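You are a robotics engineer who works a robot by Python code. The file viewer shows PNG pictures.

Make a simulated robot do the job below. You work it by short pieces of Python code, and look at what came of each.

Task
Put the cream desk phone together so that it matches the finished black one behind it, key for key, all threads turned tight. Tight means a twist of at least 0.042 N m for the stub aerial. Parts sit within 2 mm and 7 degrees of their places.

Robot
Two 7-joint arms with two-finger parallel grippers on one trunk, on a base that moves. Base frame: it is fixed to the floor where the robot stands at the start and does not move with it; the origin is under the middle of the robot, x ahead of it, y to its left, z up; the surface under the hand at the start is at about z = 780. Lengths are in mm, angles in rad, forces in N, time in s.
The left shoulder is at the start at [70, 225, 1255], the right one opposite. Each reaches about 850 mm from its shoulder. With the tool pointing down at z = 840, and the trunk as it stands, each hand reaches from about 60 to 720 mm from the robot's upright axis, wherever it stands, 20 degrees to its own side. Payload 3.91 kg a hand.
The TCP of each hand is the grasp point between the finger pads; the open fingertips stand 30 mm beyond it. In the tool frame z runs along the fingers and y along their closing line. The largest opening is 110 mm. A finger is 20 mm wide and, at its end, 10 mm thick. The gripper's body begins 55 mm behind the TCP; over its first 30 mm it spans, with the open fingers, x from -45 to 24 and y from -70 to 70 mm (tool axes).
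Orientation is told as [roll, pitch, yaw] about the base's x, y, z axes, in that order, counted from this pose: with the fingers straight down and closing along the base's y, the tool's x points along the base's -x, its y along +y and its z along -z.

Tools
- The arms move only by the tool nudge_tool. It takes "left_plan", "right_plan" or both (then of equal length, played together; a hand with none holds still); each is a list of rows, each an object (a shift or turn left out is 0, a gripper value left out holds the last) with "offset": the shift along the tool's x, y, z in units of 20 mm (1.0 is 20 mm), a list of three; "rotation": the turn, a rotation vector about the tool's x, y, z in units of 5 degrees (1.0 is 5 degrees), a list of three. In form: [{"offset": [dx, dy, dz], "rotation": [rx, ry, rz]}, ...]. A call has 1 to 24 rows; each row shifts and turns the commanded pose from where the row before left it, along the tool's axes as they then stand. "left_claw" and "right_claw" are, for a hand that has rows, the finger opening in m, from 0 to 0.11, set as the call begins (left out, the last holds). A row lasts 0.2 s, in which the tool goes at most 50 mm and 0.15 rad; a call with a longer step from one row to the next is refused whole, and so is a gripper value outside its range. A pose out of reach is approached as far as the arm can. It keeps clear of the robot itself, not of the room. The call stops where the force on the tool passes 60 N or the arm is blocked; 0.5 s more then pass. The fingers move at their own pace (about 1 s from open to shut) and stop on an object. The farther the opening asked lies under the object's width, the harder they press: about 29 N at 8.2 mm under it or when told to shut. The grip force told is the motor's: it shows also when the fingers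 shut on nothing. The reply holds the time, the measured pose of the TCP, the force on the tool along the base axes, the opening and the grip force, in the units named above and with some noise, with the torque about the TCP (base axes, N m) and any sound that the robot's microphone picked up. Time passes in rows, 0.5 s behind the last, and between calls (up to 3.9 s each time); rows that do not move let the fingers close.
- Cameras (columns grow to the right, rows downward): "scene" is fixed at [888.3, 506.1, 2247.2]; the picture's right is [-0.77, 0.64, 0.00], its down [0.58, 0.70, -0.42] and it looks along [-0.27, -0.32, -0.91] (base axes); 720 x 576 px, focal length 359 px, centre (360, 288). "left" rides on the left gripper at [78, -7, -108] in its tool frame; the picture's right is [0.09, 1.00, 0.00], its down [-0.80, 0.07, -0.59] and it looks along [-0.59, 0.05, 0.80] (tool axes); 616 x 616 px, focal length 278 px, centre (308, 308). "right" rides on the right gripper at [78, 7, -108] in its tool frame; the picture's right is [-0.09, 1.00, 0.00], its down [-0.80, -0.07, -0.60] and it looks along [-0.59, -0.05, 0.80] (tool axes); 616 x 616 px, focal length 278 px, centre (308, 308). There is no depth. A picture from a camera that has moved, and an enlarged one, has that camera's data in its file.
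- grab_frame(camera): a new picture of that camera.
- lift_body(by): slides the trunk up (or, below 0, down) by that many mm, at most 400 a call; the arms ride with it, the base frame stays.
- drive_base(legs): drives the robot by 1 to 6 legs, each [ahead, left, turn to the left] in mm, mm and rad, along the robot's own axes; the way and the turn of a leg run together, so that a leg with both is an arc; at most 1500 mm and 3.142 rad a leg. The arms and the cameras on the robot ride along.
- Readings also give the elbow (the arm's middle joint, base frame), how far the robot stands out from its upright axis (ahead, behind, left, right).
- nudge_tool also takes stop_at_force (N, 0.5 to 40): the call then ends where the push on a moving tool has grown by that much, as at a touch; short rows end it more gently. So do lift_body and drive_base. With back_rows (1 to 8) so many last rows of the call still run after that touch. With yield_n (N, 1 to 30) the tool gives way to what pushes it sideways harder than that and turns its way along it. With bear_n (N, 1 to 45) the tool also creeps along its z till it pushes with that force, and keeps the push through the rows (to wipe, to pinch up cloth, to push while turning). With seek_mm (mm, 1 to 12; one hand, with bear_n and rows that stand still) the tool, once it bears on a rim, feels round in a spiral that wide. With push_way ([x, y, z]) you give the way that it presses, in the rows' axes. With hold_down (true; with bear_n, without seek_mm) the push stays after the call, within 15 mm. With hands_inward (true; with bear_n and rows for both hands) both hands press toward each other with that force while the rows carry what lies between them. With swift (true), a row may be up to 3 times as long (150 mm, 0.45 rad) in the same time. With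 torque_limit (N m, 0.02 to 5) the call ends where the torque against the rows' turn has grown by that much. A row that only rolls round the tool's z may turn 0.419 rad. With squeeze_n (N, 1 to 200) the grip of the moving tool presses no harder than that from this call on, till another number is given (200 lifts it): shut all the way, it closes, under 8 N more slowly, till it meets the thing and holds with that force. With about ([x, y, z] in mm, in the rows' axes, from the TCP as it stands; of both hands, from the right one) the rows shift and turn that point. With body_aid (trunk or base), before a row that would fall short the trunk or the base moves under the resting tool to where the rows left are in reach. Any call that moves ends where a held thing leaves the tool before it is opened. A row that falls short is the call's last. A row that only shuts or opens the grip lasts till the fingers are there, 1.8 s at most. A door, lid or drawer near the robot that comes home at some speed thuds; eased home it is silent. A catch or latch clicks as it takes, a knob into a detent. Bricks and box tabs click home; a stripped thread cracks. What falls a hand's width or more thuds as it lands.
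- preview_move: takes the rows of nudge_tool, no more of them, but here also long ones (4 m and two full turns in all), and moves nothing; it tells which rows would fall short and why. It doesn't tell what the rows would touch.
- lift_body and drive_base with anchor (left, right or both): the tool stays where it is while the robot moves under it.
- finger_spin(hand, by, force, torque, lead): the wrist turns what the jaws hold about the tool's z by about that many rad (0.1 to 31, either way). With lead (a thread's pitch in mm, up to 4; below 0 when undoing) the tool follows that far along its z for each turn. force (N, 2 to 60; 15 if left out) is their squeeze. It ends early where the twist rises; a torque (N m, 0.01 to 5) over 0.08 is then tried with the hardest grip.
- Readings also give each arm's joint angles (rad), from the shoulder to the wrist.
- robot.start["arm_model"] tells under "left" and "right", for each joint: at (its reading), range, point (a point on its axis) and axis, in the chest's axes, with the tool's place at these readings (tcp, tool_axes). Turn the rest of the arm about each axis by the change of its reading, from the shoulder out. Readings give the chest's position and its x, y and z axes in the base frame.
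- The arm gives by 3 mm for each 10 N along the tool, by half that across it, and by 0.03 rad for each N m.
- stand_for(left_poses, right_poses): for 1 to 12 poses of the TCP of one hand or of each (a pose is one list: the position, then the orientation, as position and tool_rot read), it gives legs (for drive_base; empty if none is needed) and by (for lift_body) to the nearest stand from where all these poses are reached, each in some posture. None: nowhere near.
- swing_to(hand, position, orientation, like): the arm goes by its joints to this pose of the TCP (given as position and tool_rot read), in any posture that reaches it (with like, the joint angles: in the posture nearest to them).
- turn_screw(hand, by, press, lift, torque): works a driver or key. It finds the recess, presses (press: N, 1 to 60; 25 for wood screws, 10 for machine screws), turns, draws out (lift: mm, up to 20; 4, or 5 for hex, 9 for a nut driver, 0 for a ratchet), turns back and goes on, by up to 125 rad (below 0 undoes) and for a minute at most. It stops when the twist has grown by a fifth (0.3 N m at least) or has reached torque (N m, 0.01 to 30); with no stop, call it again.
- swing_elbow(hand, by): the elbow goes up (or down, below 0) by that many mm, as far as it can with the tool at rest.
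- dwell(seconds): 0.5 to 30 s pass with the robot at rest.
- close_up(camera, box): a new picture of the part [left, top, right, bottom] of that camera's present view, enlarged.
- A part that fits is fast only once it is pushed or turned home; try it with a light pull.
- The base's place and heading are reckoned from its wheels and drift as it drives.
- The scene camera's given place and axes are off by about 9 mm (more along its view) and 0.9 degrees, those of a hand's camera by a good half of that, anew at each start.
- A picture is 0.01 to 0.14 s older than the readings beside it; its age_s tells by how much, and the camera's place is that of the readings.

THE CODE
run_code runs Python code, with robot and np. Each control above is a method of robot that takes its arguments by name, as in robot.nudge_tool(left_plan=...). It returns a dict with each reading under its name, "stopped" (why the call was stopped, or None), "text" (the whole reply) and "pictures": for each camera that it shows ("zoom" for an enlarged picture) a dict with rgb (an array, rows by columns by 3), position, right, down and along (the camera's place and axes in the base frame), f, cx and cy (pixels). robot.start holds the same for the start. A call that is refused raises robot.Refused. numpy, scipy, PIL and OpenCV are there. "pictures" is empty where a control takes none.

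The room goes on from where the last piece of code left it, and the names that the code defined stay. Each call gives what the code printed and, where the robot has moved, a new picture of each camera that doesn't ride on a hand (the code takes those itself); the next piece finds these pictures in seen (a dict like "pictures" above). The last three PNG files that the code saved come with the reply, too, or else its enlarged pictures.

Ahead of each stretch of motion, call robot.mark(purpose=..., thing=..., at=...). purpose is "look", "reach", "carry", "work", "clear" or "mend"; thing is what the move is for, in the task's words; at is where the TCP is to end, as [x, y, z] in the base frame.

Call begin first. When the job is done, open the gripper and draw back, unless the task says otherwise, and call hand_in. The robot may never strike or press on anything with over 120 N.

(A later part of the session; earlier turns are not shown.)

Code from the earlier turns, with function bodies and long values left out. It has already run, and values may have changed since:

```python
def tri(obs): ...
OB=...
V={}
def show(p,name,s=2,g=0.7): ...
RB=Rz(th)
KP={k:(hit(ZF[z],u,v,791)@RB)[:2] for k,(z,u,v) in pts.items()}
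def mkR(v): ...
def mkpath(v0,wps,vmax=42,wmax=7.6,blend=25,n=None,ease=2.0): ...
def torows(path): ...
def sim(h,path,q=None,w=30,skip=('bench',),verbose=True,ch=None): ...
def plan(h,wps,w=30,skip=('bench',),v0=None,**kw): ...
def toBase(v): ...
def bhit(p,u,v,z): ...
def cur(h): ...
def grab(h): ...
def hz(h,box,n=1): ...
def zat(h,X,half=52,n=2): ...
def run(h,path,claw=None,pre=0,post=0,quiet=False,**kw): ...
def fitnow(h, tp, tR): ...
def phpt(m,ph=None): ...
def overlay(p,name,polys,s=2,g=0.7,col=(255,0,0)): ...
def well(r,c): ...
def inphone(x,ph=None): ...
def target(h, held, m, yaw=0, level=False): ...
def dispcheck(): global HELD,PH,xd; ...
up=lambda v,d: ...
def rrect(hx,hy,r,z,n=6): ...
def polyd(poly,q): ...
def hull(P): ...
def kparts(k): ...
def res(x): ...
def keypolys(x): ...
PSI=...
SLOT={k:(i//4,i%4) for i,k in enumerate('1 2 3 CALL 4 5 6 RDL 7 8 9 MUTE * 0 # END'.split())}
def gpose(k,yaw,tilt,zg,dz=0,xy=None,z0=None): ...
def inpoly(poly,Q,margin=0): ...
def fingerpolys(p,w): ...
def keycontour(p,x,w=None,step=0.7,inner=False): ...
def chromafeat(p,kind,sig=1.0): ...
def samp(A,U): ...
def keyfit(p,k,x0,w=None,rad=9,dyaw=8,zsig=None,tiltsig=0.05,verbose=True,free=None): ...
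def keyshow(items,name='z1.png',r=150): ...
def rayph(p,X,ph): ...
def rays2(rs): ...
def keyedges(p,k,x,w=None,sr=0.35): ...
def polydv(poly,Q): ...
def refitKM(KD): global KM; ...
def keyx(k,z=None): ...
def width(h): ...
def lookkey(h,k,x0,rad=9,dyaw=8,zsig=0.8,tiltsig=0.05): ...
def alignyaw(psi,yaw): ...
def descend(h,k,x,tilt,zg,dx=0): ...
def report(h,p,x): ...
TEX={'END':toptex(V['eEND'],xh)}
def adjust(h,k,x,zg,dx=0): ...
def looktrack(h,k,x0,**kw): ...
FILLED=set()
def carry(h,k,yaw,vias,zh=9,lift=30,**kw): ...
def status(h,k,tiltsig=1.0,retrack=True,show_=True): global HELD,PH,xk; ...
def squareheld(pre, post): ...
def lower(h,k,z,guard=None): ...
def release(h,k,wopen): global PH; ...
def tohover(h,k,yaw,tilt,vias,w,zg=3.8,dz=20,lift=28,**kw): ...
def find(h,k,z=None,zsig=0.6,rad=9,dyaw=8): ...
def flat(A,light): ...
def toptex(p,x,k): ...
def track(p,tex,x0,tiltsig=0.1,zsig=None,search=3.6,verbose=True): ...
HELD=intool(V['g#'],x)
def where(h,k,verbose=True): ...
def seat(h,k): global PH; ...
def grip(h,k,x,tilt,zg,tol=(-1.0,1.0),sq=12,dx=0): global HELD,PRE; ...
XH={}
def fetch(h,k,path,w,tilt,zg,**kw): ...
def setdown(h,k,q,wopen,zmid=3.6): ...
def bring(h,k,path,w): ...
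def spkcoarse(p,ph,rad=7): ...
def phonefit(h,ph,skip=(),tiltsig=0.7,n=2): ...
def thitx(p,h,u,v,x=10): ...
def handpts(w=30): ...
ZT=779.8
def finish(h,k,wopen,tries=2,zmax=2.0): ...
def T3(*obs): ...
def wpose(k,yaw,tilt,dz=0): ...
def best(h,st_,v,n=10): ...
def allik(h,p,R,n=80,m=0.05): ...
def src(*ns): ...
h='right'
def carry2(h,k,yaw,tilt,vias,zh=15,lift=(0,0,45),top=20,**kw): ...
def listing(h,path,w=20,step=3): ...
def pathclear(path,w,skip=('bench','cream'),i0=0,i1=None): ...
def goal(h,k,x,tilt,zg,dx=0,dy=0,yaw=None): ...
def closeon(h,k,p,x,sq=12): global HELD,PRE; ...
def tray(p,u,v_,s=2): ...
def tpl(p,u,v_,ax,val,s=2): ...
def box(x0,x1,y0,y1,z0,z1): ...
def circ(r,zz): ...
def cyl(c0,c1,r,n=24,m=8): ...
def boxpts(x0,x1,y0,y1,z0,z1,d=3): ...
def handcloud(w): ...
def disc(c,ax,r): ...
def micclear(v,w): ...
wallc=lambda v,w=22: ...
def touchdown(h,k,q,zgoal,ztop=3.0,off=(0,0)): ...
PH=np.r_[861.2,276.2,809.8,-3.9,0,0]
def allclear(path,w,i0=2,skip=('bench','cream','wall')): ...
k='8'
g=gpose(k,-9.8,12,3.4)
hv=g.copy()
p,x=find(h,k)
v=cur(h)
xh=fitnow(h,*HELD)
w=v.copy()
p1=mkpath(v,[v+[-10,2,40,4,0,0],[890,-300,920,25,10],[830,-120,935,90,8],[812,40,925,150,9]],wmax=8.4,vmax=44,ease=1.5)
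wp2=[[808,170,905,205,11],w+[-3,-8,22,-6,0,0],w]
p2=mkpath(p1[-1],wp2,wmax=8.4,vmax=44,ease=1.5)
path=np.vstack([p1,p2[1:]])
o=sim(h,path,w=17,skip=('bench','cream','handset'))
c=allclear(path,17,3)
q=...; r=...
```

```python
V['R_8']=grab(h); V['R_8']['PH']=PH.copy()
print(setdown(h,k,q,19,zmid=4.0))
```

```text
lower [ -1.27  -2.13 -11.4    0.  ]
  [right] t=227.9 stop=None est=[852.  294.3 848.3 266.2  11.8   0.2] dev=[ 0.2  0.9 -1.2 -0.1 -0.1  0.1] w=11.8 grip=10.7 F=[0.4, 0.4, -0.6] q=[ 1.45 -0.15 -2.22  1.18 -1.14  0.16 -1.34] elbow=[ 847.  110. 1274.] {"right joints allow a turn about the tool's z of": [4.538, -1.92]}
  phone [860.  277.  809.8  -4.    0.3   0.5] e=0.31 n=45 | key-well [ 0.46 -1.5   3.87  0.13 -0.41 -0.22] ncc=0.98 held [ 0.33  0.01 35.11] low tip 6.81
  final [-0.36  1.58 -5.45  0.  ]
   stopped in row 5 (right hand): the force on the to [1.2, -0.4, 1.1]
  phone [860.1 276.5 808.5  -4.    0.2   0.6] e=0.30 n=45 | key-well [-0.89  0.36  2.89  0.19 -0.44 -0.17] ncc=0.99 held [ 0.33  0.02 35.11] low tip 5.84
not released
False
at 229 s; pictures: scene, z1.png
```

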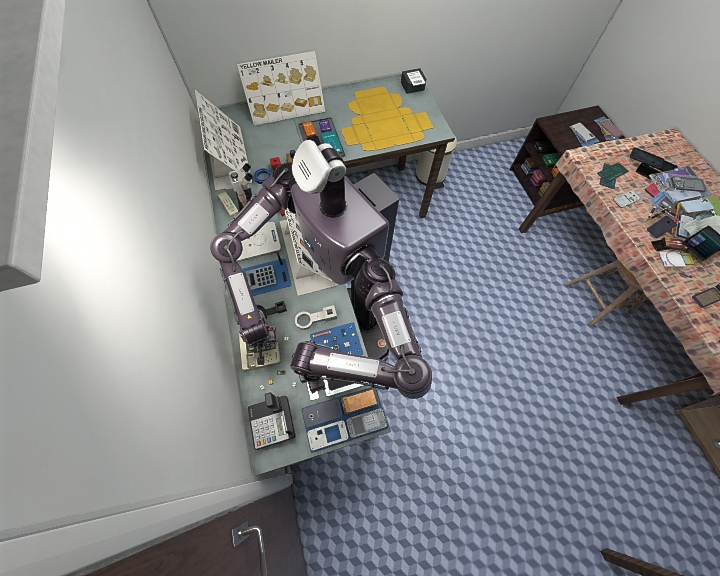

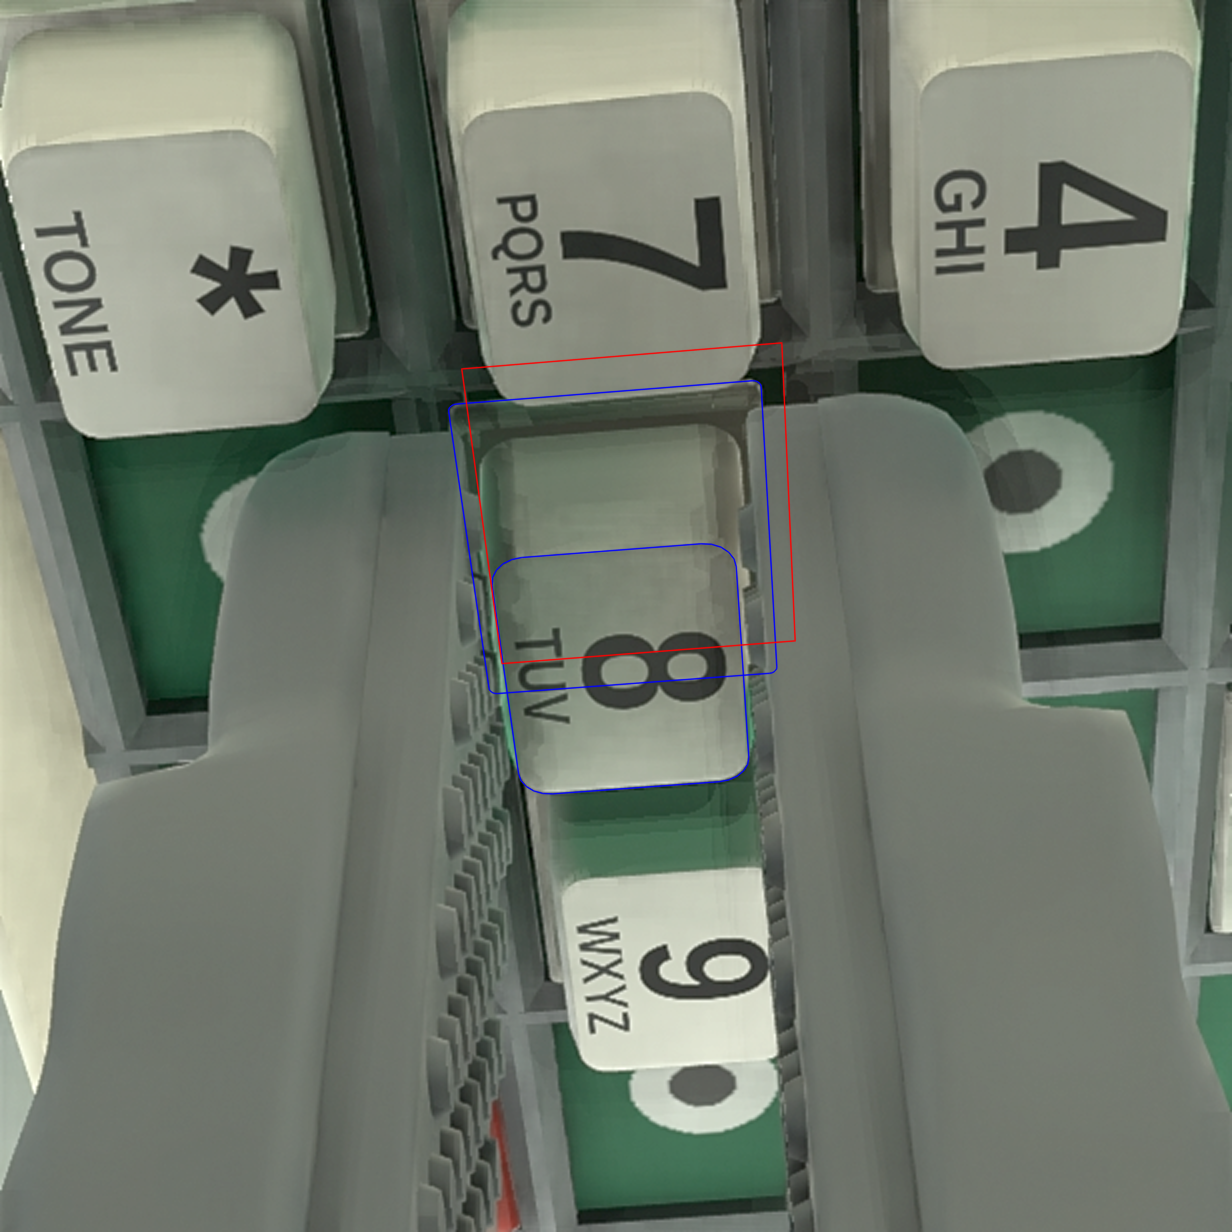

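```python
print(finish(h,k,19))
```

```text
finish [ 0.88 -0.39 -2.59]
  F [1.57, -0.23, 3.44]
  phone [860.3 276.3 807.8  -4.    0.2   0.6] e=0.30 n=45 | key-well [-0.15  0.15  1.53  0.2  -0.43 -0.14] ncc=0.99 held [ 0.47  0.05 34.86] low tip 4.27
  [right] t=231.3 stop=None est=[851.7 294.8 844.  266.2  11.7   0.3] dev=[-0.1 -1.6  2.  -0.   0.2 -0.2] w=18.9 grip=0.1 F=[0.15, -0.28, -0.22] q=[ 1.44 -0.16 -2.22  1.16 -1.14  0.16 -1.35] elbow=[ 843.  112. 1270.] {"right joints allow a turn about the tool's z of": [4.538, -1.92]}
  8: [-0.19 -0.08  1.24 -0.11] ncc=0.998 per mm down [-0.04 -0.93]; at z=0: [-0.24 -1.23]
True
at 231 s; pictures: scene, z1.png
```

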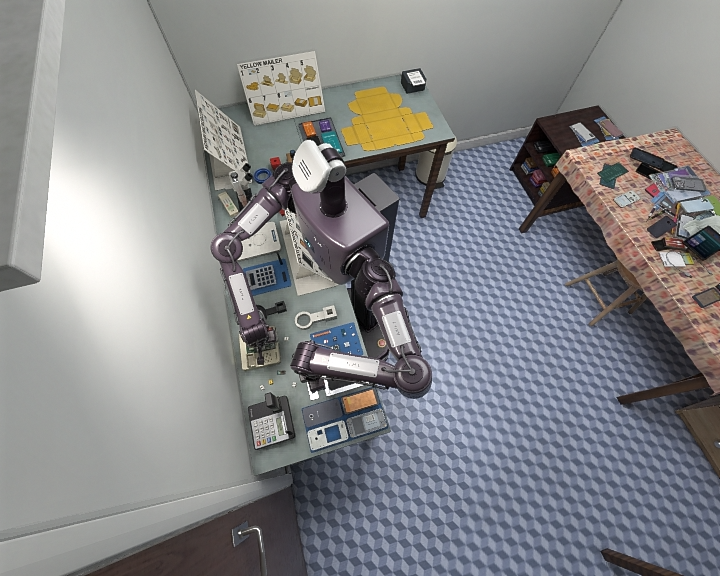

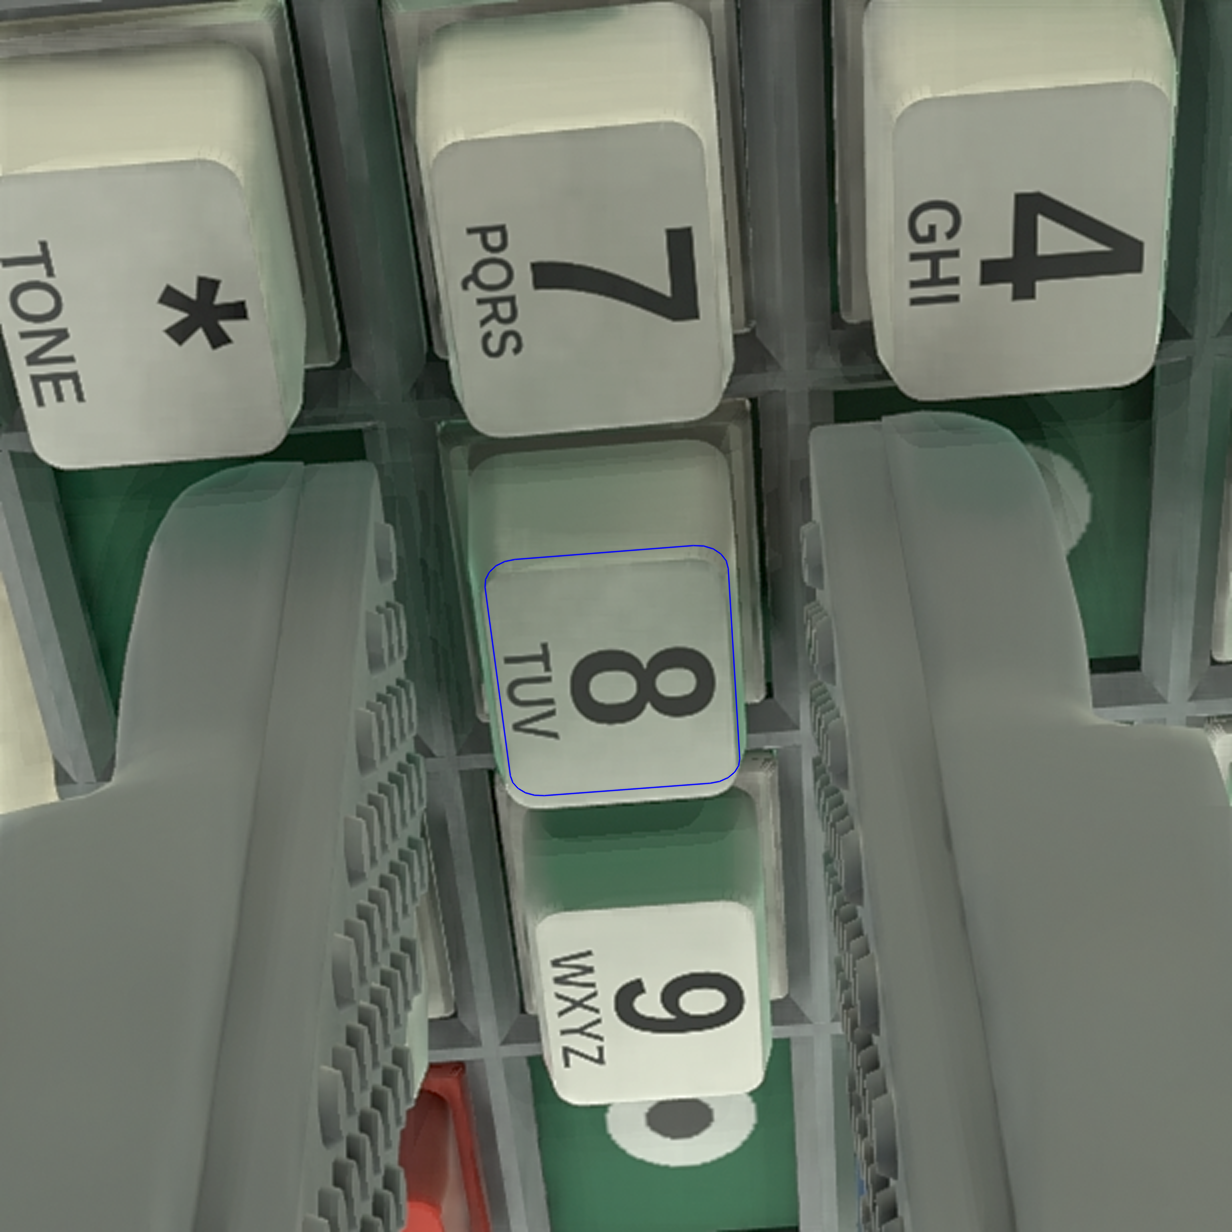

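```python
for kk in ('7','9','*','8'): where(h,kk)
P=V['R8']; xc=keyfit(V['R8c'],'CALL',keyx('CALL'),rad=6,dyaw=10,zsig=0.01); 
ph_=V['R8h']; show(ph_,'a.png')
for (u,v_) in [(315,260),(442,408),(380,330)]: print(bhit(P,u/2,v_/2,780.5).round(1))
for nm,a_,b_,c_ in [('slot end1',(292,384),(276,526),(845,593)),('slot end2',(341,429),(276,550),(869,618))]:
    X,rs=tri([(P,a_[0]/2,a_[1]/2),(V['Rg1'],b_[0]/2,b_[1]/2)]); print(nm,(X@RB).round(1),rs)
keyshow([(V['R8c'],xc)],r=200)
```

```text
7: [0.13 0.58 1.42 0.8 ] ncc=0.982 per mm down [-0.03 -0.73]; at z=0: [ 0.09 -0.45]
  9: [ 0.16 -1.46  0.24 -0.13] ncc=0.988 per mm down [-0.03 -1.13]; at z=0: [ 0.16 -1.73]
  *: [-0.21  0.45  1.09  0.1 ] ncc=0.990 per mm down [-0.2  -0.73]; at z=0: [-0.42 -0.34]
  8: [-0.19 -0.08  1.24 -0.11] ncc=0.998 per mm down [-0.04 -0.93]; at z=0: [-0.24 -1.23]
  key CALL: [ 898.18 -370.8   779.79 -138.35   -0.01    0.04] n=110/114 med=0.071mm
[ 864.  -414.5  780.5]
[ 904.7 -403.6  780.5]
[ 881.6 -408.7  780.5]
slot end1 [ 881.  -424.1  804.6] [1.1, 1.1]
slot end2 [ 893.3 -419.6  805.8] [1.2, 1.2]
at 231 s; pictures: a.png, z1.png
```

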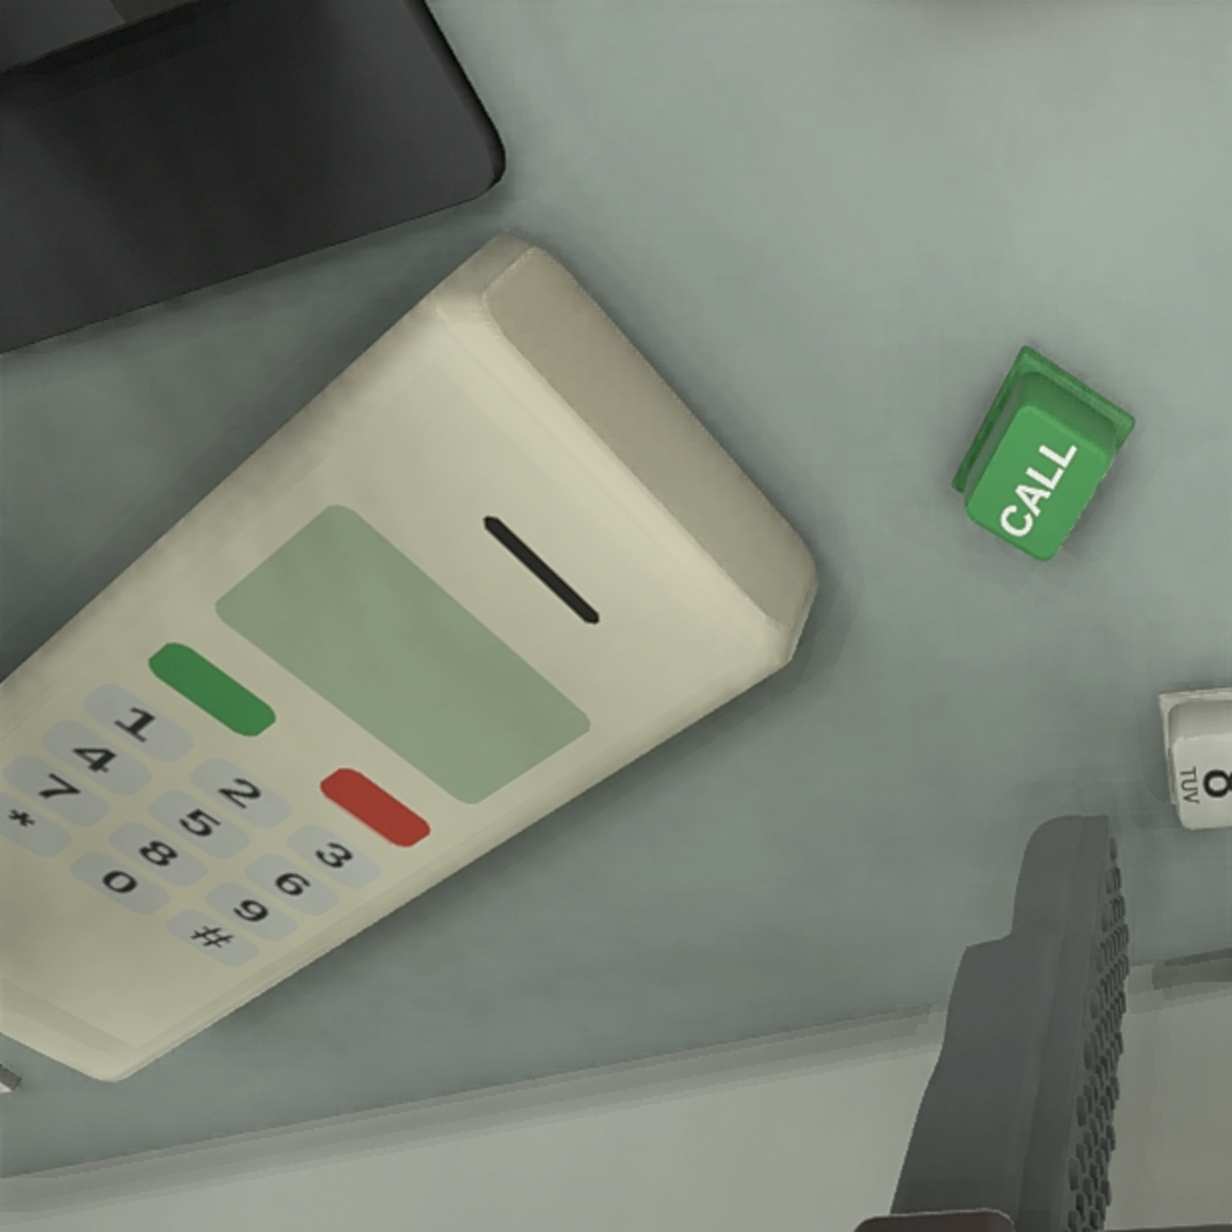

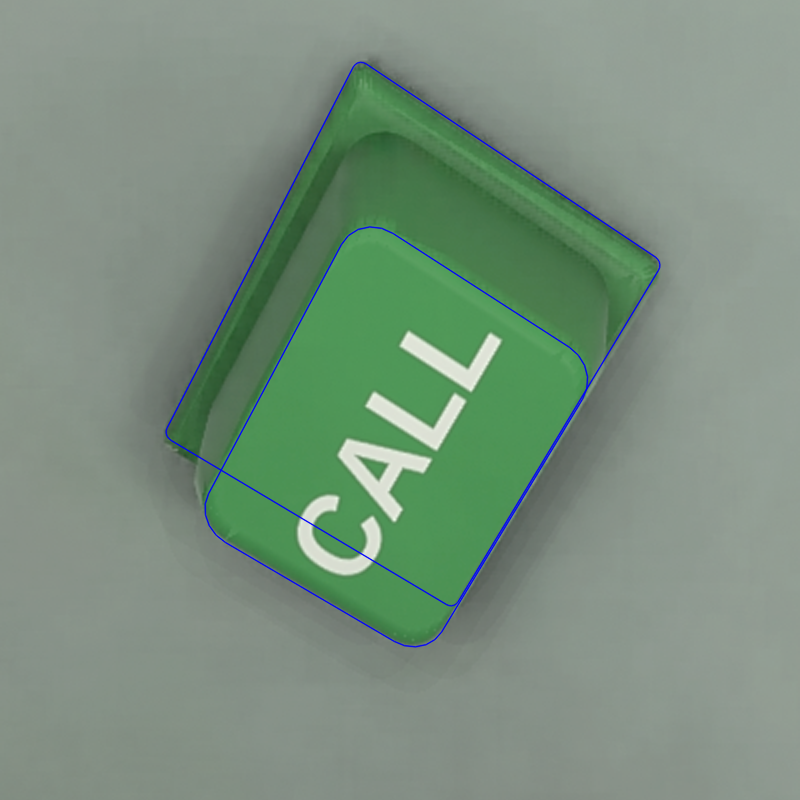

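```python
PH=np.r_[860.6,276.2,809.5,-3.95,0,0]
k='CALL'; xc=keyfit(V['R8c'],k,np.r_[xc[:2],780.46,xc[3:]],rad=3,dyaw=2,zsig=0.003); TEXC=toptex(V['R8c'],xc,k)
KP[k]=np.array([899.5,-371.]); PSI[k]=-138.3; OB['handset']=(862,955,-560,-402,806)
v=cur(h); g=gpose(k,131.7,0,5.6); hv=up(g,22)
path=plan(h,[v+[0,0,28,0,0,0],[835,120,915,225,7],[835,-130,935,175,2],[880,-320,915,138,0],up(hv,25),hv],w=19,wmax=8,vmax=44,ease=1.6); c=allclear(path,19); print(c); listing(h,path,19,4)
robot.mark(purpose='reach',thing='CALL key',at=toBase(g))
if c[3]>10 and c[5]>12 and c[1][0]>8:
    r=run(h,path); p,x=find(h,k); xl,n=track(p,TEXC,x,tiltsig=0.02); keyshow([(p,x),(p,xl)],r=200); V['RC']=grab(h); show(V['RC'],'a.png')
```

```text
key CALL: [ 897.97 -370.65  780.46 -138.43   -0.01    0.08] n=106/114 med=0.105mm
right: rows 21, ikfail [], arm (19.3, 'micpost', 13)@21, hand (3.2, 'cream', 65)@0, self 124, end q [ 1.7   1.6  -2.56  1.31 -0.72  0.2  -0.57] elbow [ 701. -325. 1306.]
  preview: every row is in reach
('obj', (12.1, 'handset'), 'wall', np.float64(15.5), 'mic', 18.9)
0 [852. 295. 844. 266.  12.   0.] (80.5, 'wall', 13) (3.2, 'cream', 65) 124 [ 1.44 -0.16 -2.23  1.15 -1.13  0.16 -1.36] [ 842.  115. 1270.]
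4 [844. 215. 892. 247.  10.   0.] (38.9, 'wall', 5) (51.0, 'cream', 65) 157 [ 1.54  0.21 -2.11  1.61 -1.16  0.04 -1.  ] [ 887.   13. 1303.]
8 [835.  72. 919. 215.   6.   0.] (56.0, 'wall', 5) (49.0, 'wall', 50) 172 [ 1.61  0.81 -2.14  2.06 -1.13 -0.13 -0.64] [ 869. -161. 1320.]
12 [835. -87. 932. 184.   3.   0.] (63.4, 'wall', 16) (36.8, 'wall', 50) 195 [ 1.74  1.52 -2.25  2.19 -1.17 -0.24 -0.67] [ 725. -315. 1315.]
16 [ 863. -249.  922.  152.    1.    0.] (58.7, 'wall', 14) (23.3, 'wall', 50) 252 [ 1.78  1.9  -2.19  1.87 -1.2  -0.18 -0.77] [ 618. -343. 1294.]
20 [ 899. -370.  848.  132.    0.    0.] (24.5, 'wall', 14) (7.6, 'wall', 50) 261 [ 1.79  1.65 -2.56  1.33 -0.81  0.15 -0.63] [ 687. -330. 1303.]
21 [ 900. -371.  837.  132.    0.    0.] (19.3, 'micpost', 13) (7.5, 'wall', 50) 262 [ 1.7   1.6  -2.56  1.31 -0.72  0.2  -0.57] [ 701. -325. 1306.]
  [right] t=236.7 stop=None est=[ 898.3 -370.6  838.3  131.7   -0.     0.2] dev=[-2.   0.7  1.5  0.  -0.   0.3] w=18.9 grip=0.1 F=[0.5, 0.9, 0.7] q=[ 1.52  1.62 -2.36  1.34 -0.74  0.17 -0.58] elbow=[ 695. -332. 1309.] {"right joints allow a turn about the tool's z of": [3.491, -2.443]}
  key CALL: [ 899.68 -369.85  776.47 -138.46   -0.01    0.01] n=143/145 med=0.023mm
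  free-depth [ 899.68 -369.84  776.43 -138.45]
  track: [ 900.54 -370.83  778.94 -138.39   -0.01    0.01] ncc=0.993
at 237 s; pictures: scene, z1.png, a.png
```

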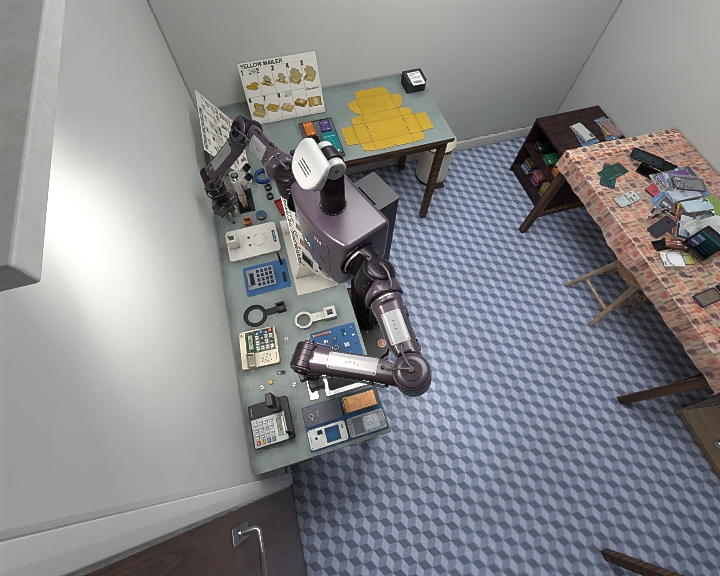

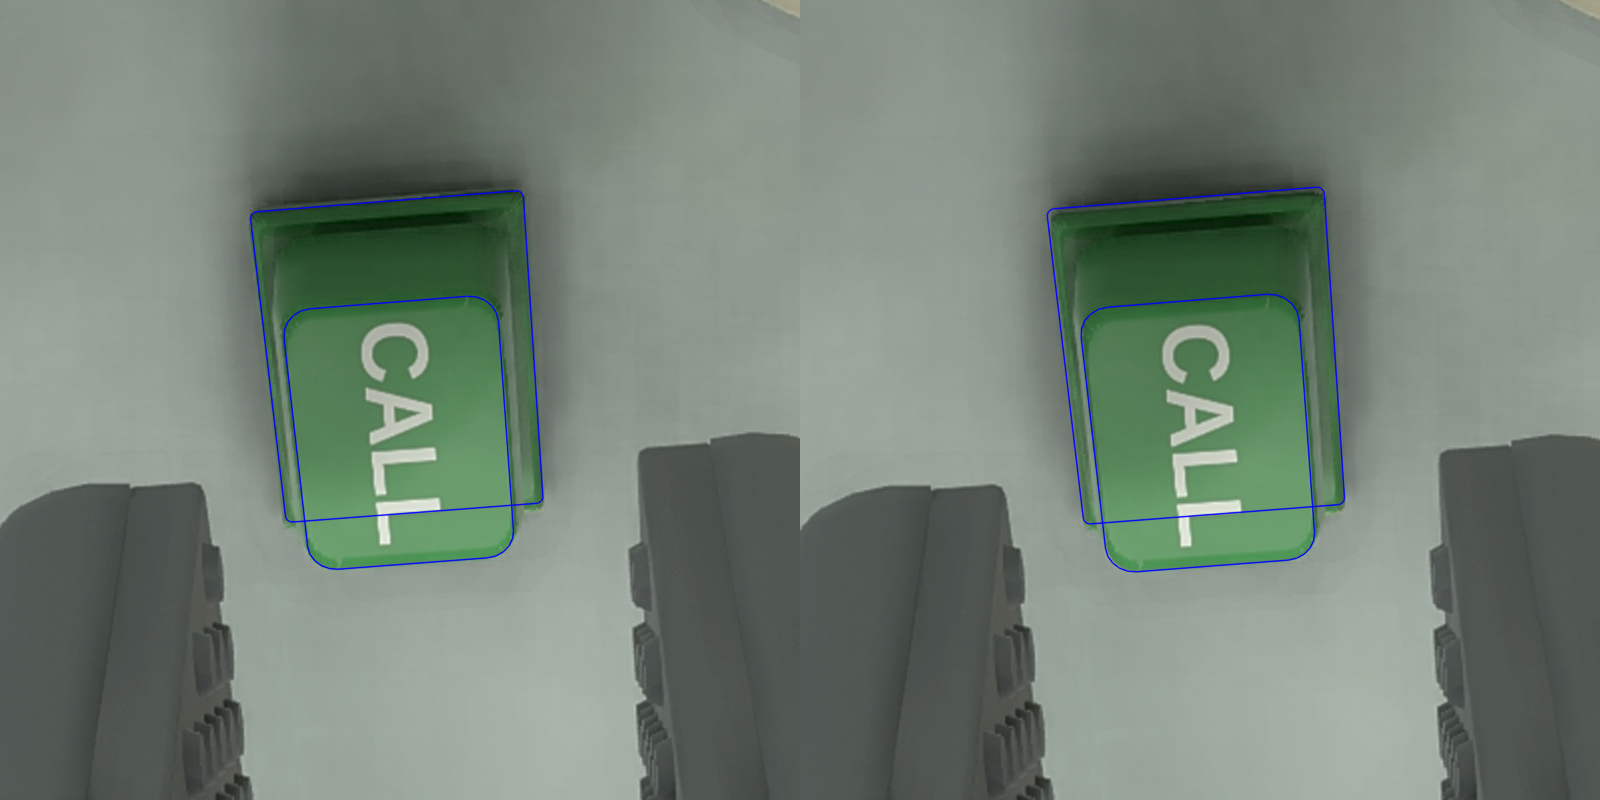

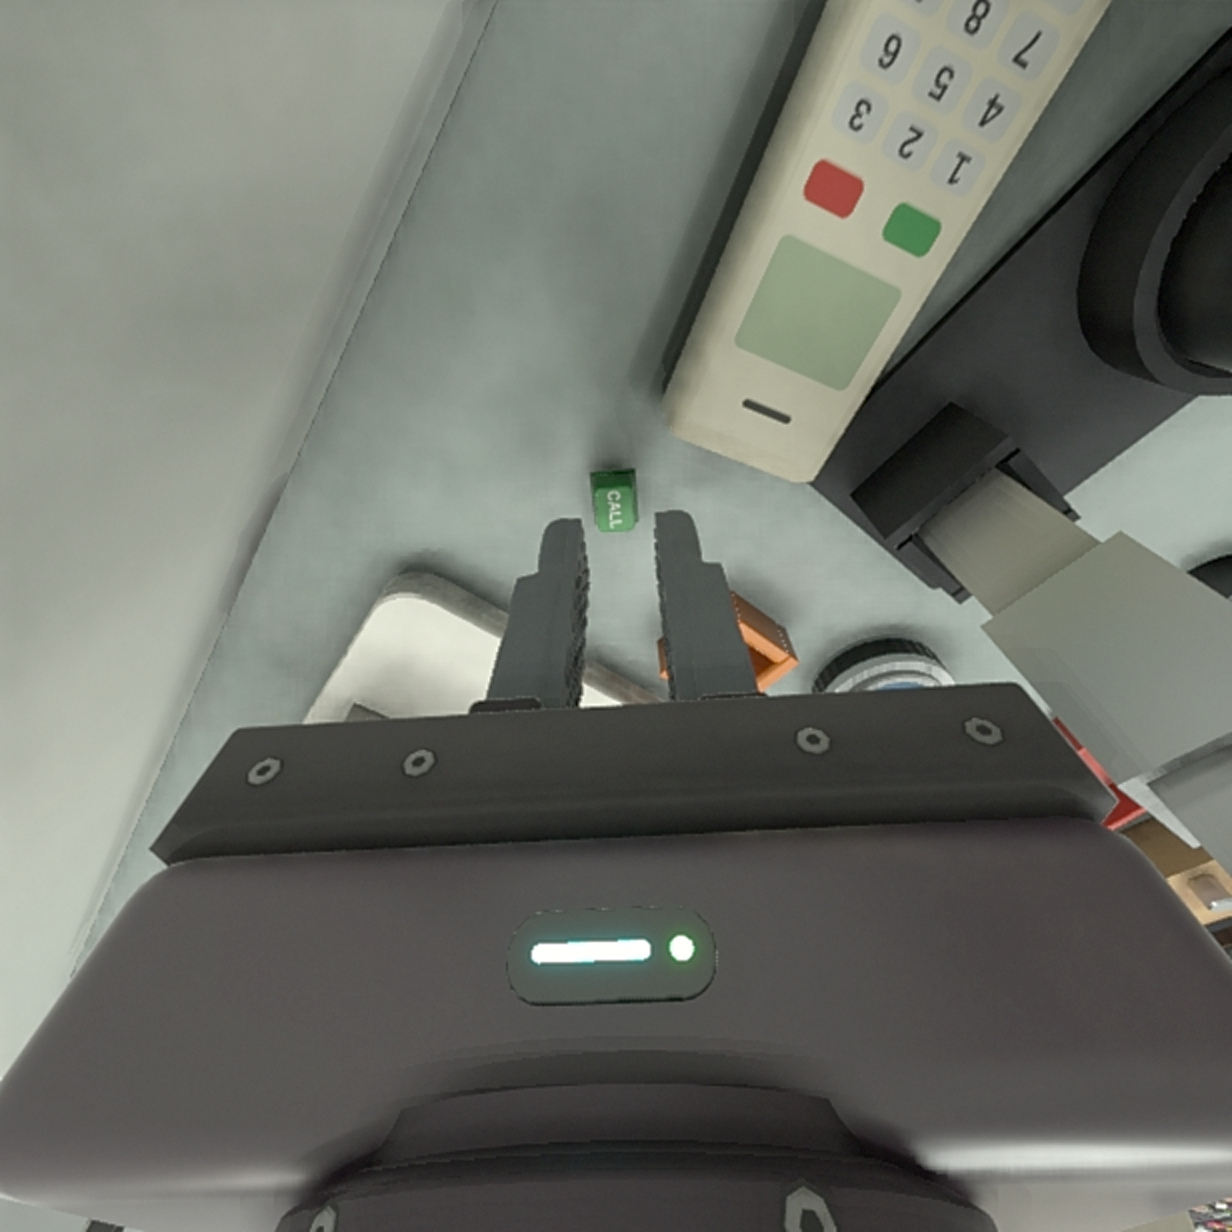

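```python
V['RCh']=hz(h,[310,0,570,260],2)
x=keyfit(p,k,np.r_[xl[:2],778.7,xl[3:]],w=19,rad=1.5,dyaw=2,zsig=0.003); V['h'+k]=p
TEX[k]=toptex(p,x,k); XH[k]=x
print(grip(h,k,x,0,5.7,tol=(-0.7,0.7)))
```

```text
key CALL: [ 900.31 -370.66  778.7  -138.4    -0.02   -0.  ] n=145/145 med=0.129mm
  clear (6.8, 'wall', 50)
  [right] t=237.9 stop=None est=[ 900.5 -370.5  814.5  131.6    0.     0. ] dev=[1.6 0.8 0.7 0.2 0.  0.2] w=18.9 grip=0.0 F=[-0.4, 0.1, 0.0] q=[ 1.45  1.53 -2.41  1.29 -0.63  0.22 -0.5 ] elbow=[ 717. -322. 1302.] {"right joints allow a turn about the tool's z of": [3.491, -2.443]}
  track: [ 899.05 -371.27  778.12 -138.48   -0.01   -0.  ] ncc=0.991
  tips off key: along -0.44 across -1.58; low corner 6.39 above key foot; yaw err 0.1
  [right] t=239.1 stop=None est=[ 900.7 -370.5  814.6  131.7    0.     0.1] dev=[ 1.  -0.   0.7  0.2  0.2  0.2] w=12.3 grip=10.5 F=[0.06, -0.24, 0.02] q=[ 1.45  1.53 -2.42  1.28 -0.63  0.23 -0.5 ] elbow=[ 722. -321. 1300.] {"right joints allow a turn about the tool's z of": [3.491, -2.443]}
  track: [ 899.88 -369.5   778.59 -138.15   -0.04   -0.15] ncc=0.984
  pre [-0.44  1.58 36.39] held [-1.29 -0.14 36.02]
True
at 239 s; pictures: scene, z1.png
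```

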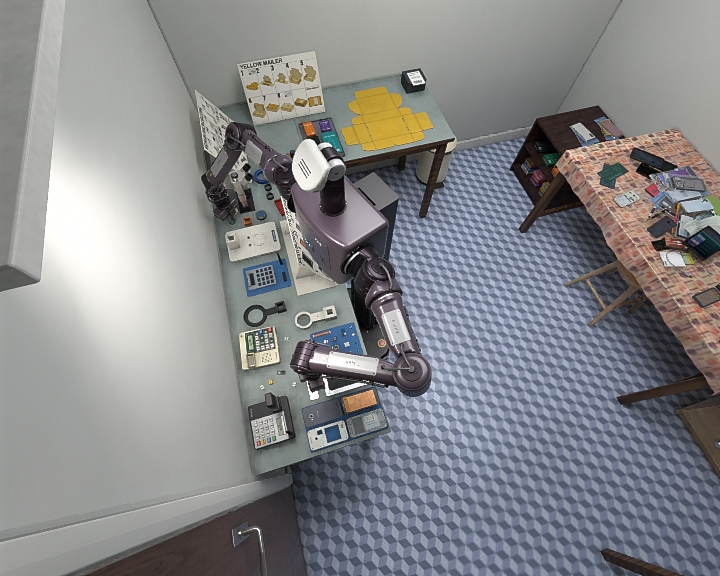

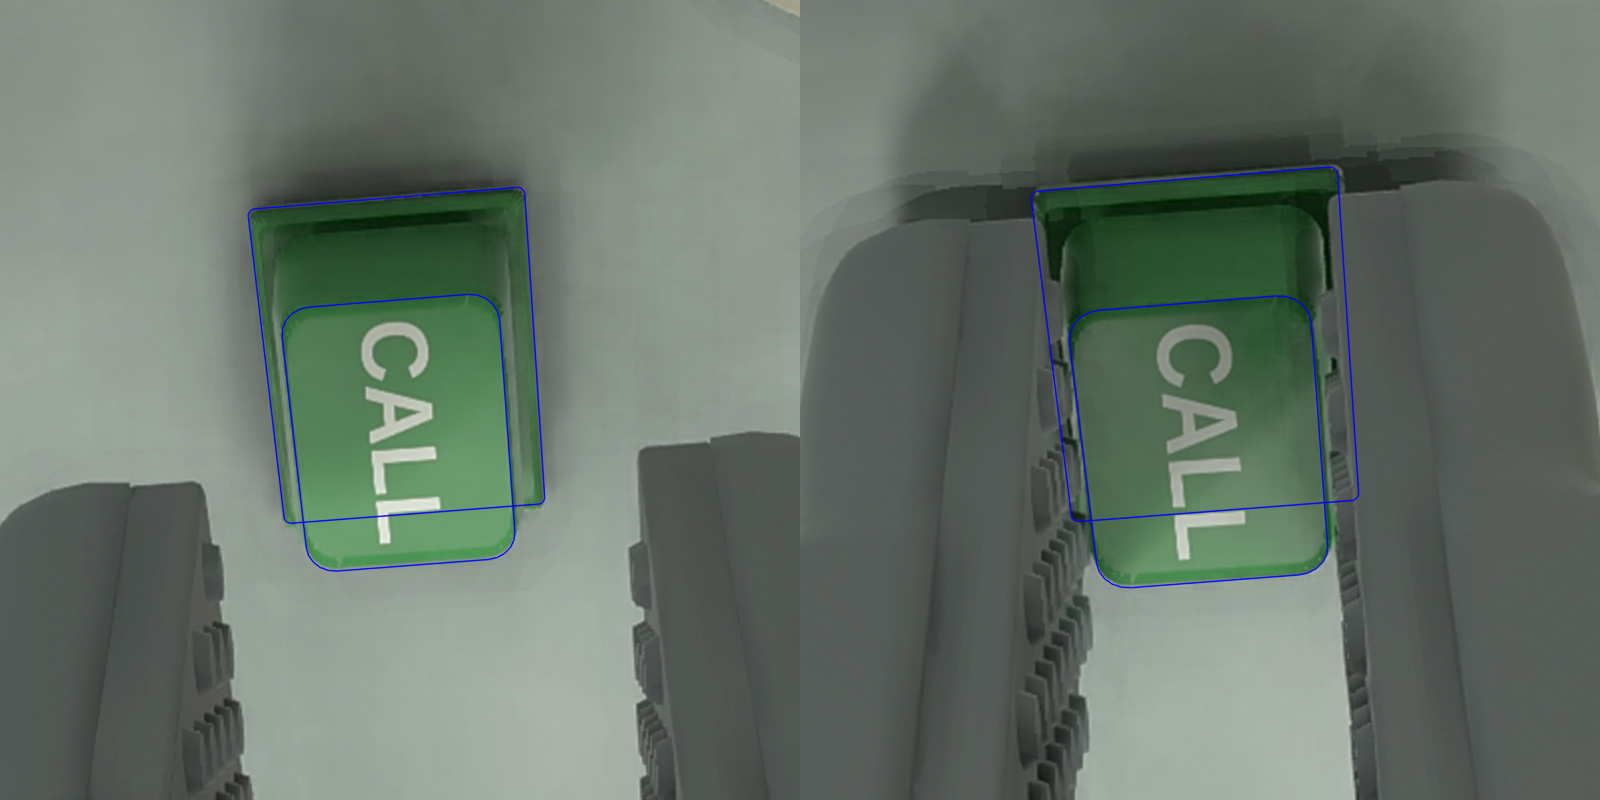

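```python
V['RC2']=grab(h)
v=cur(h); xh=fitnow(h,*HELD); w=v.copy(); w[3]=266+((PH[3]-(xh[3]+266-v[3]))+180)%360-180; w[4:]=0; w[:3]=phpt(well(*SLOT[k])+[0,0,14])-mkR(w)@HELD[0]
path=plan(h,[up(v,50),[880,-322,918,138,0],[835,-130,935,175,0],[840,110,915,228,0],w+[-4,-8,24,-5,0,0],w],w=17,wmax=8,vmax=42,ease=2.0); c=allclear(path,17,3); print(c)
if c[3]>10 and c[5]>12 and c[1][0]>8: q=bring(h,k,path,w); V['R_C']=grab(h); V['R_C']['PH']=PH.copy(); show(V['R_C'],'a.png')
```

```text
right: rows 22, ikfail [], arm (13.0, 'micpost', 13)@0, hand (6.2, 'wall', 50)@0, self 156, end q [ 1.47  0.24 -2.11  1.47 -1.01 -0.05 -1.47] elbow [ 885.    0. 1278.]
  preview: every row is in reach
('obj', (19.9, 'micpost'), 'wall', np.float64(16.9), 'mic', 19.6)
  [right] t=244.5 stop=None est=[886.5 242.8 860.2 265.7  -0.   -0.1] dev=[-0.6  2.6  1.1 -0.2 -0.  -0.2] w=12.2 grip=10.7 F=[0.8, -0.3, -0.1] q=[ 1.38  0.29 -1.97  1.47 -1.1  -0.14 -1.53] elbow=[ 886.  -16. 1260.] {"right joints allow a turn about the tool's z of": [4.712, -1.745]}
  phone [860.4 275.2 810.2  -3.8  -0.2  -0.5] e=0.33 n=30 | key-well [-0.37  3.28 15.23 -0.11  0.32  0.38] ncc=0.99 held [-0.36 -0.07 34.44] low tip 19.59
at 245 s; pictures: scene, z1.png, a.png
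```

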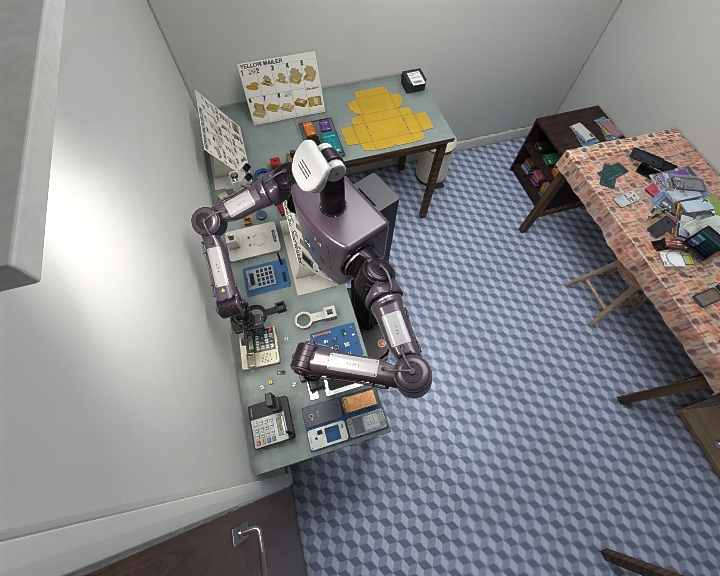

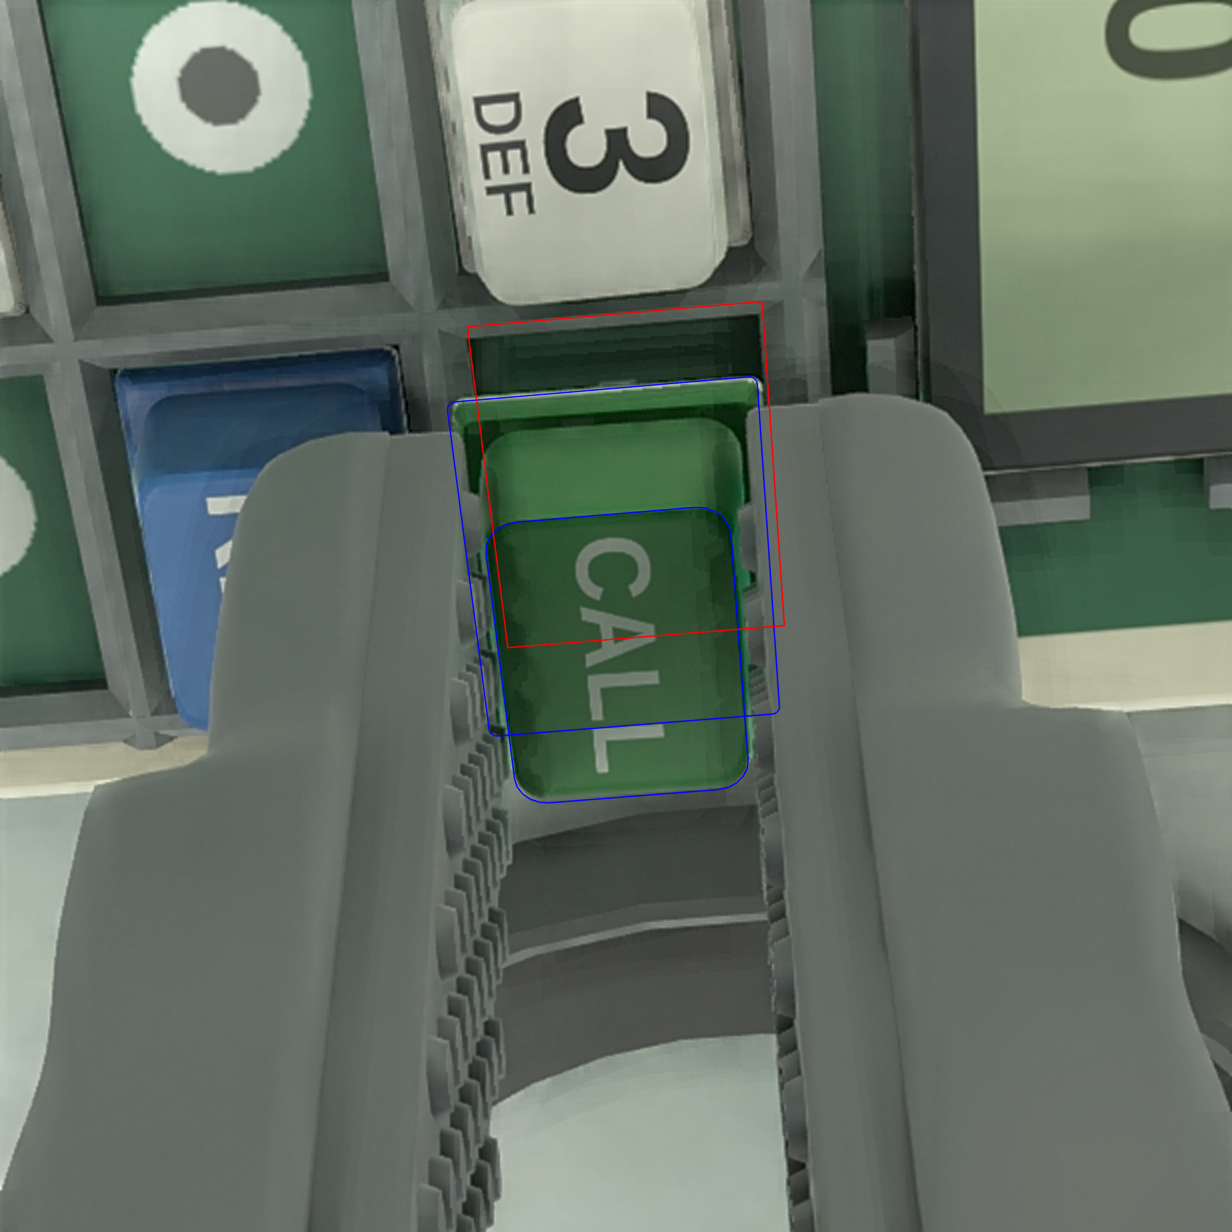

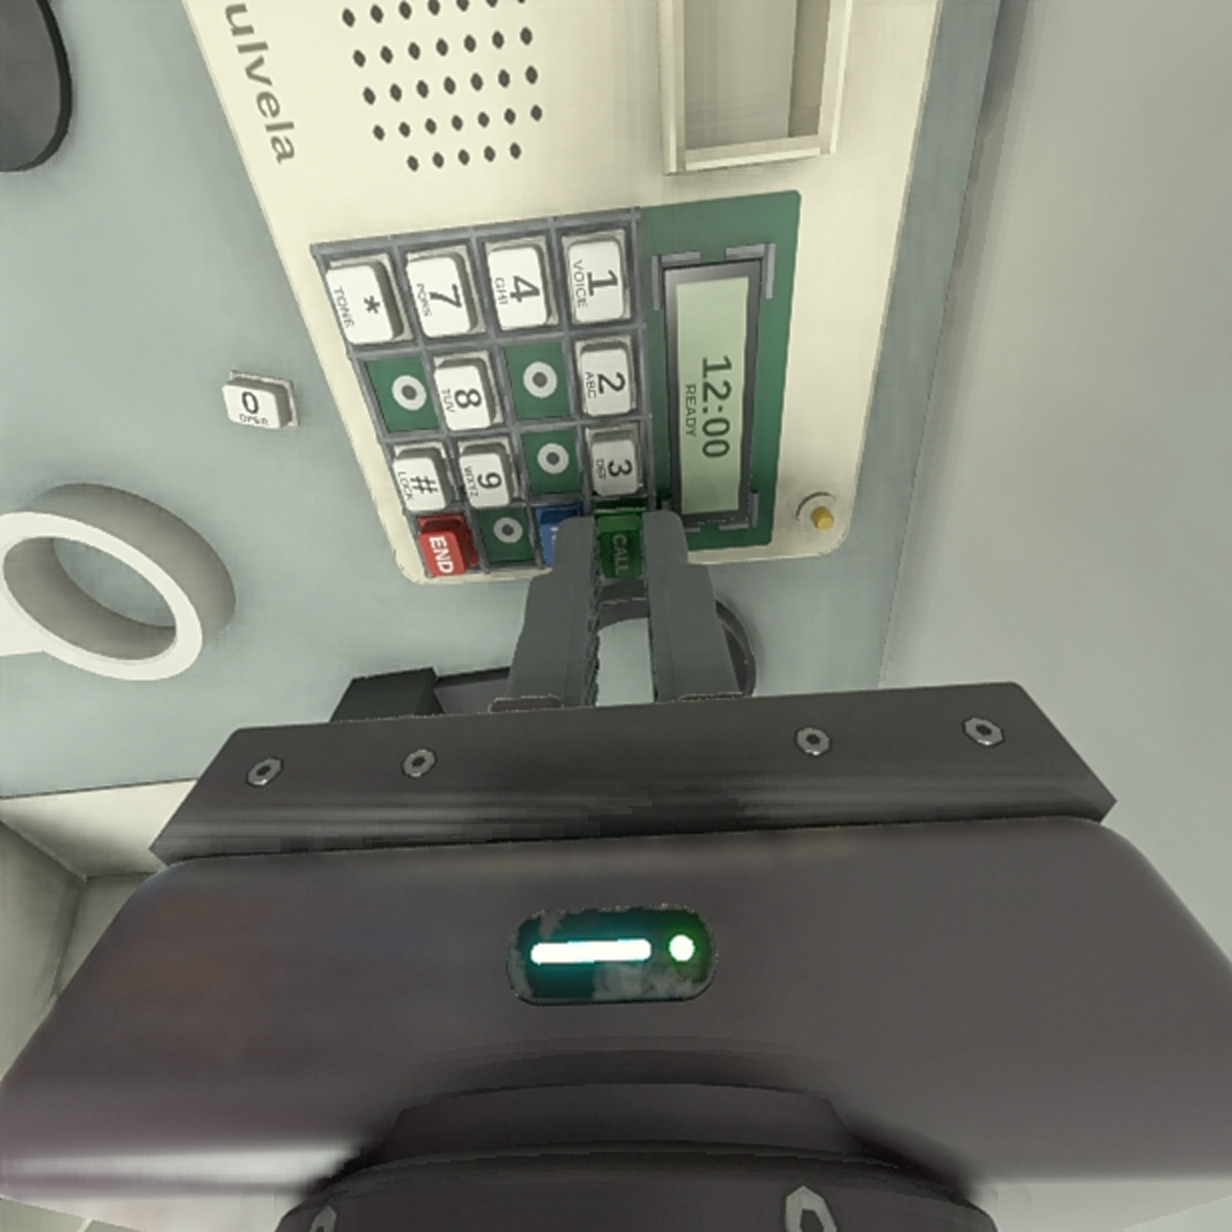

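```python
PHL,e,n,ps=phonefit('left',np.r_[860.6,277.9,809.3,-3.8,0,0],skip=FILLED|{SLOT[k]}); print(PHL.round(2),e,n)
def toL(x): # pose given against the right arm's phone fit, told in the left arm's frame
    qq=inphone(x); return np.r_[phpt(qq[:3],PHL),PHL[3]+qq[3],qq[4:]]
xL=toL(xk); pl=zat('left',xL[:3]+[0,0,3],20,4)
camr=grab('right')['position']@RB; dr=(xk[:3]-camr); dr/=-dr[2]; 
polys=[];cols=[]
for dz,c in((0,(0,0,255)),(2,(255,0,0))):
    xx=toL(xk+np.r_[dr*dz,0,0,0]); polys+=[keypolys(xx)[0],keypolys(xx)[4]]; cols+=[c,c]
cw=well(*SLOT[k]); polys.append([phpt(cw+[sx*7.75,sy*9.7,0],PHL) for sx,sy in((1,1),(1,-1),(-1,-1),(-1,1),(1,1))]); cols.append((255,255,0))
overlay(pl,'a.png',polys,col=cols);
```

```text
[861.06 277.28 808.47  -3.71   0.     0.45] 0.10677419910289616 46
at 245 s; pictures: a.png
```

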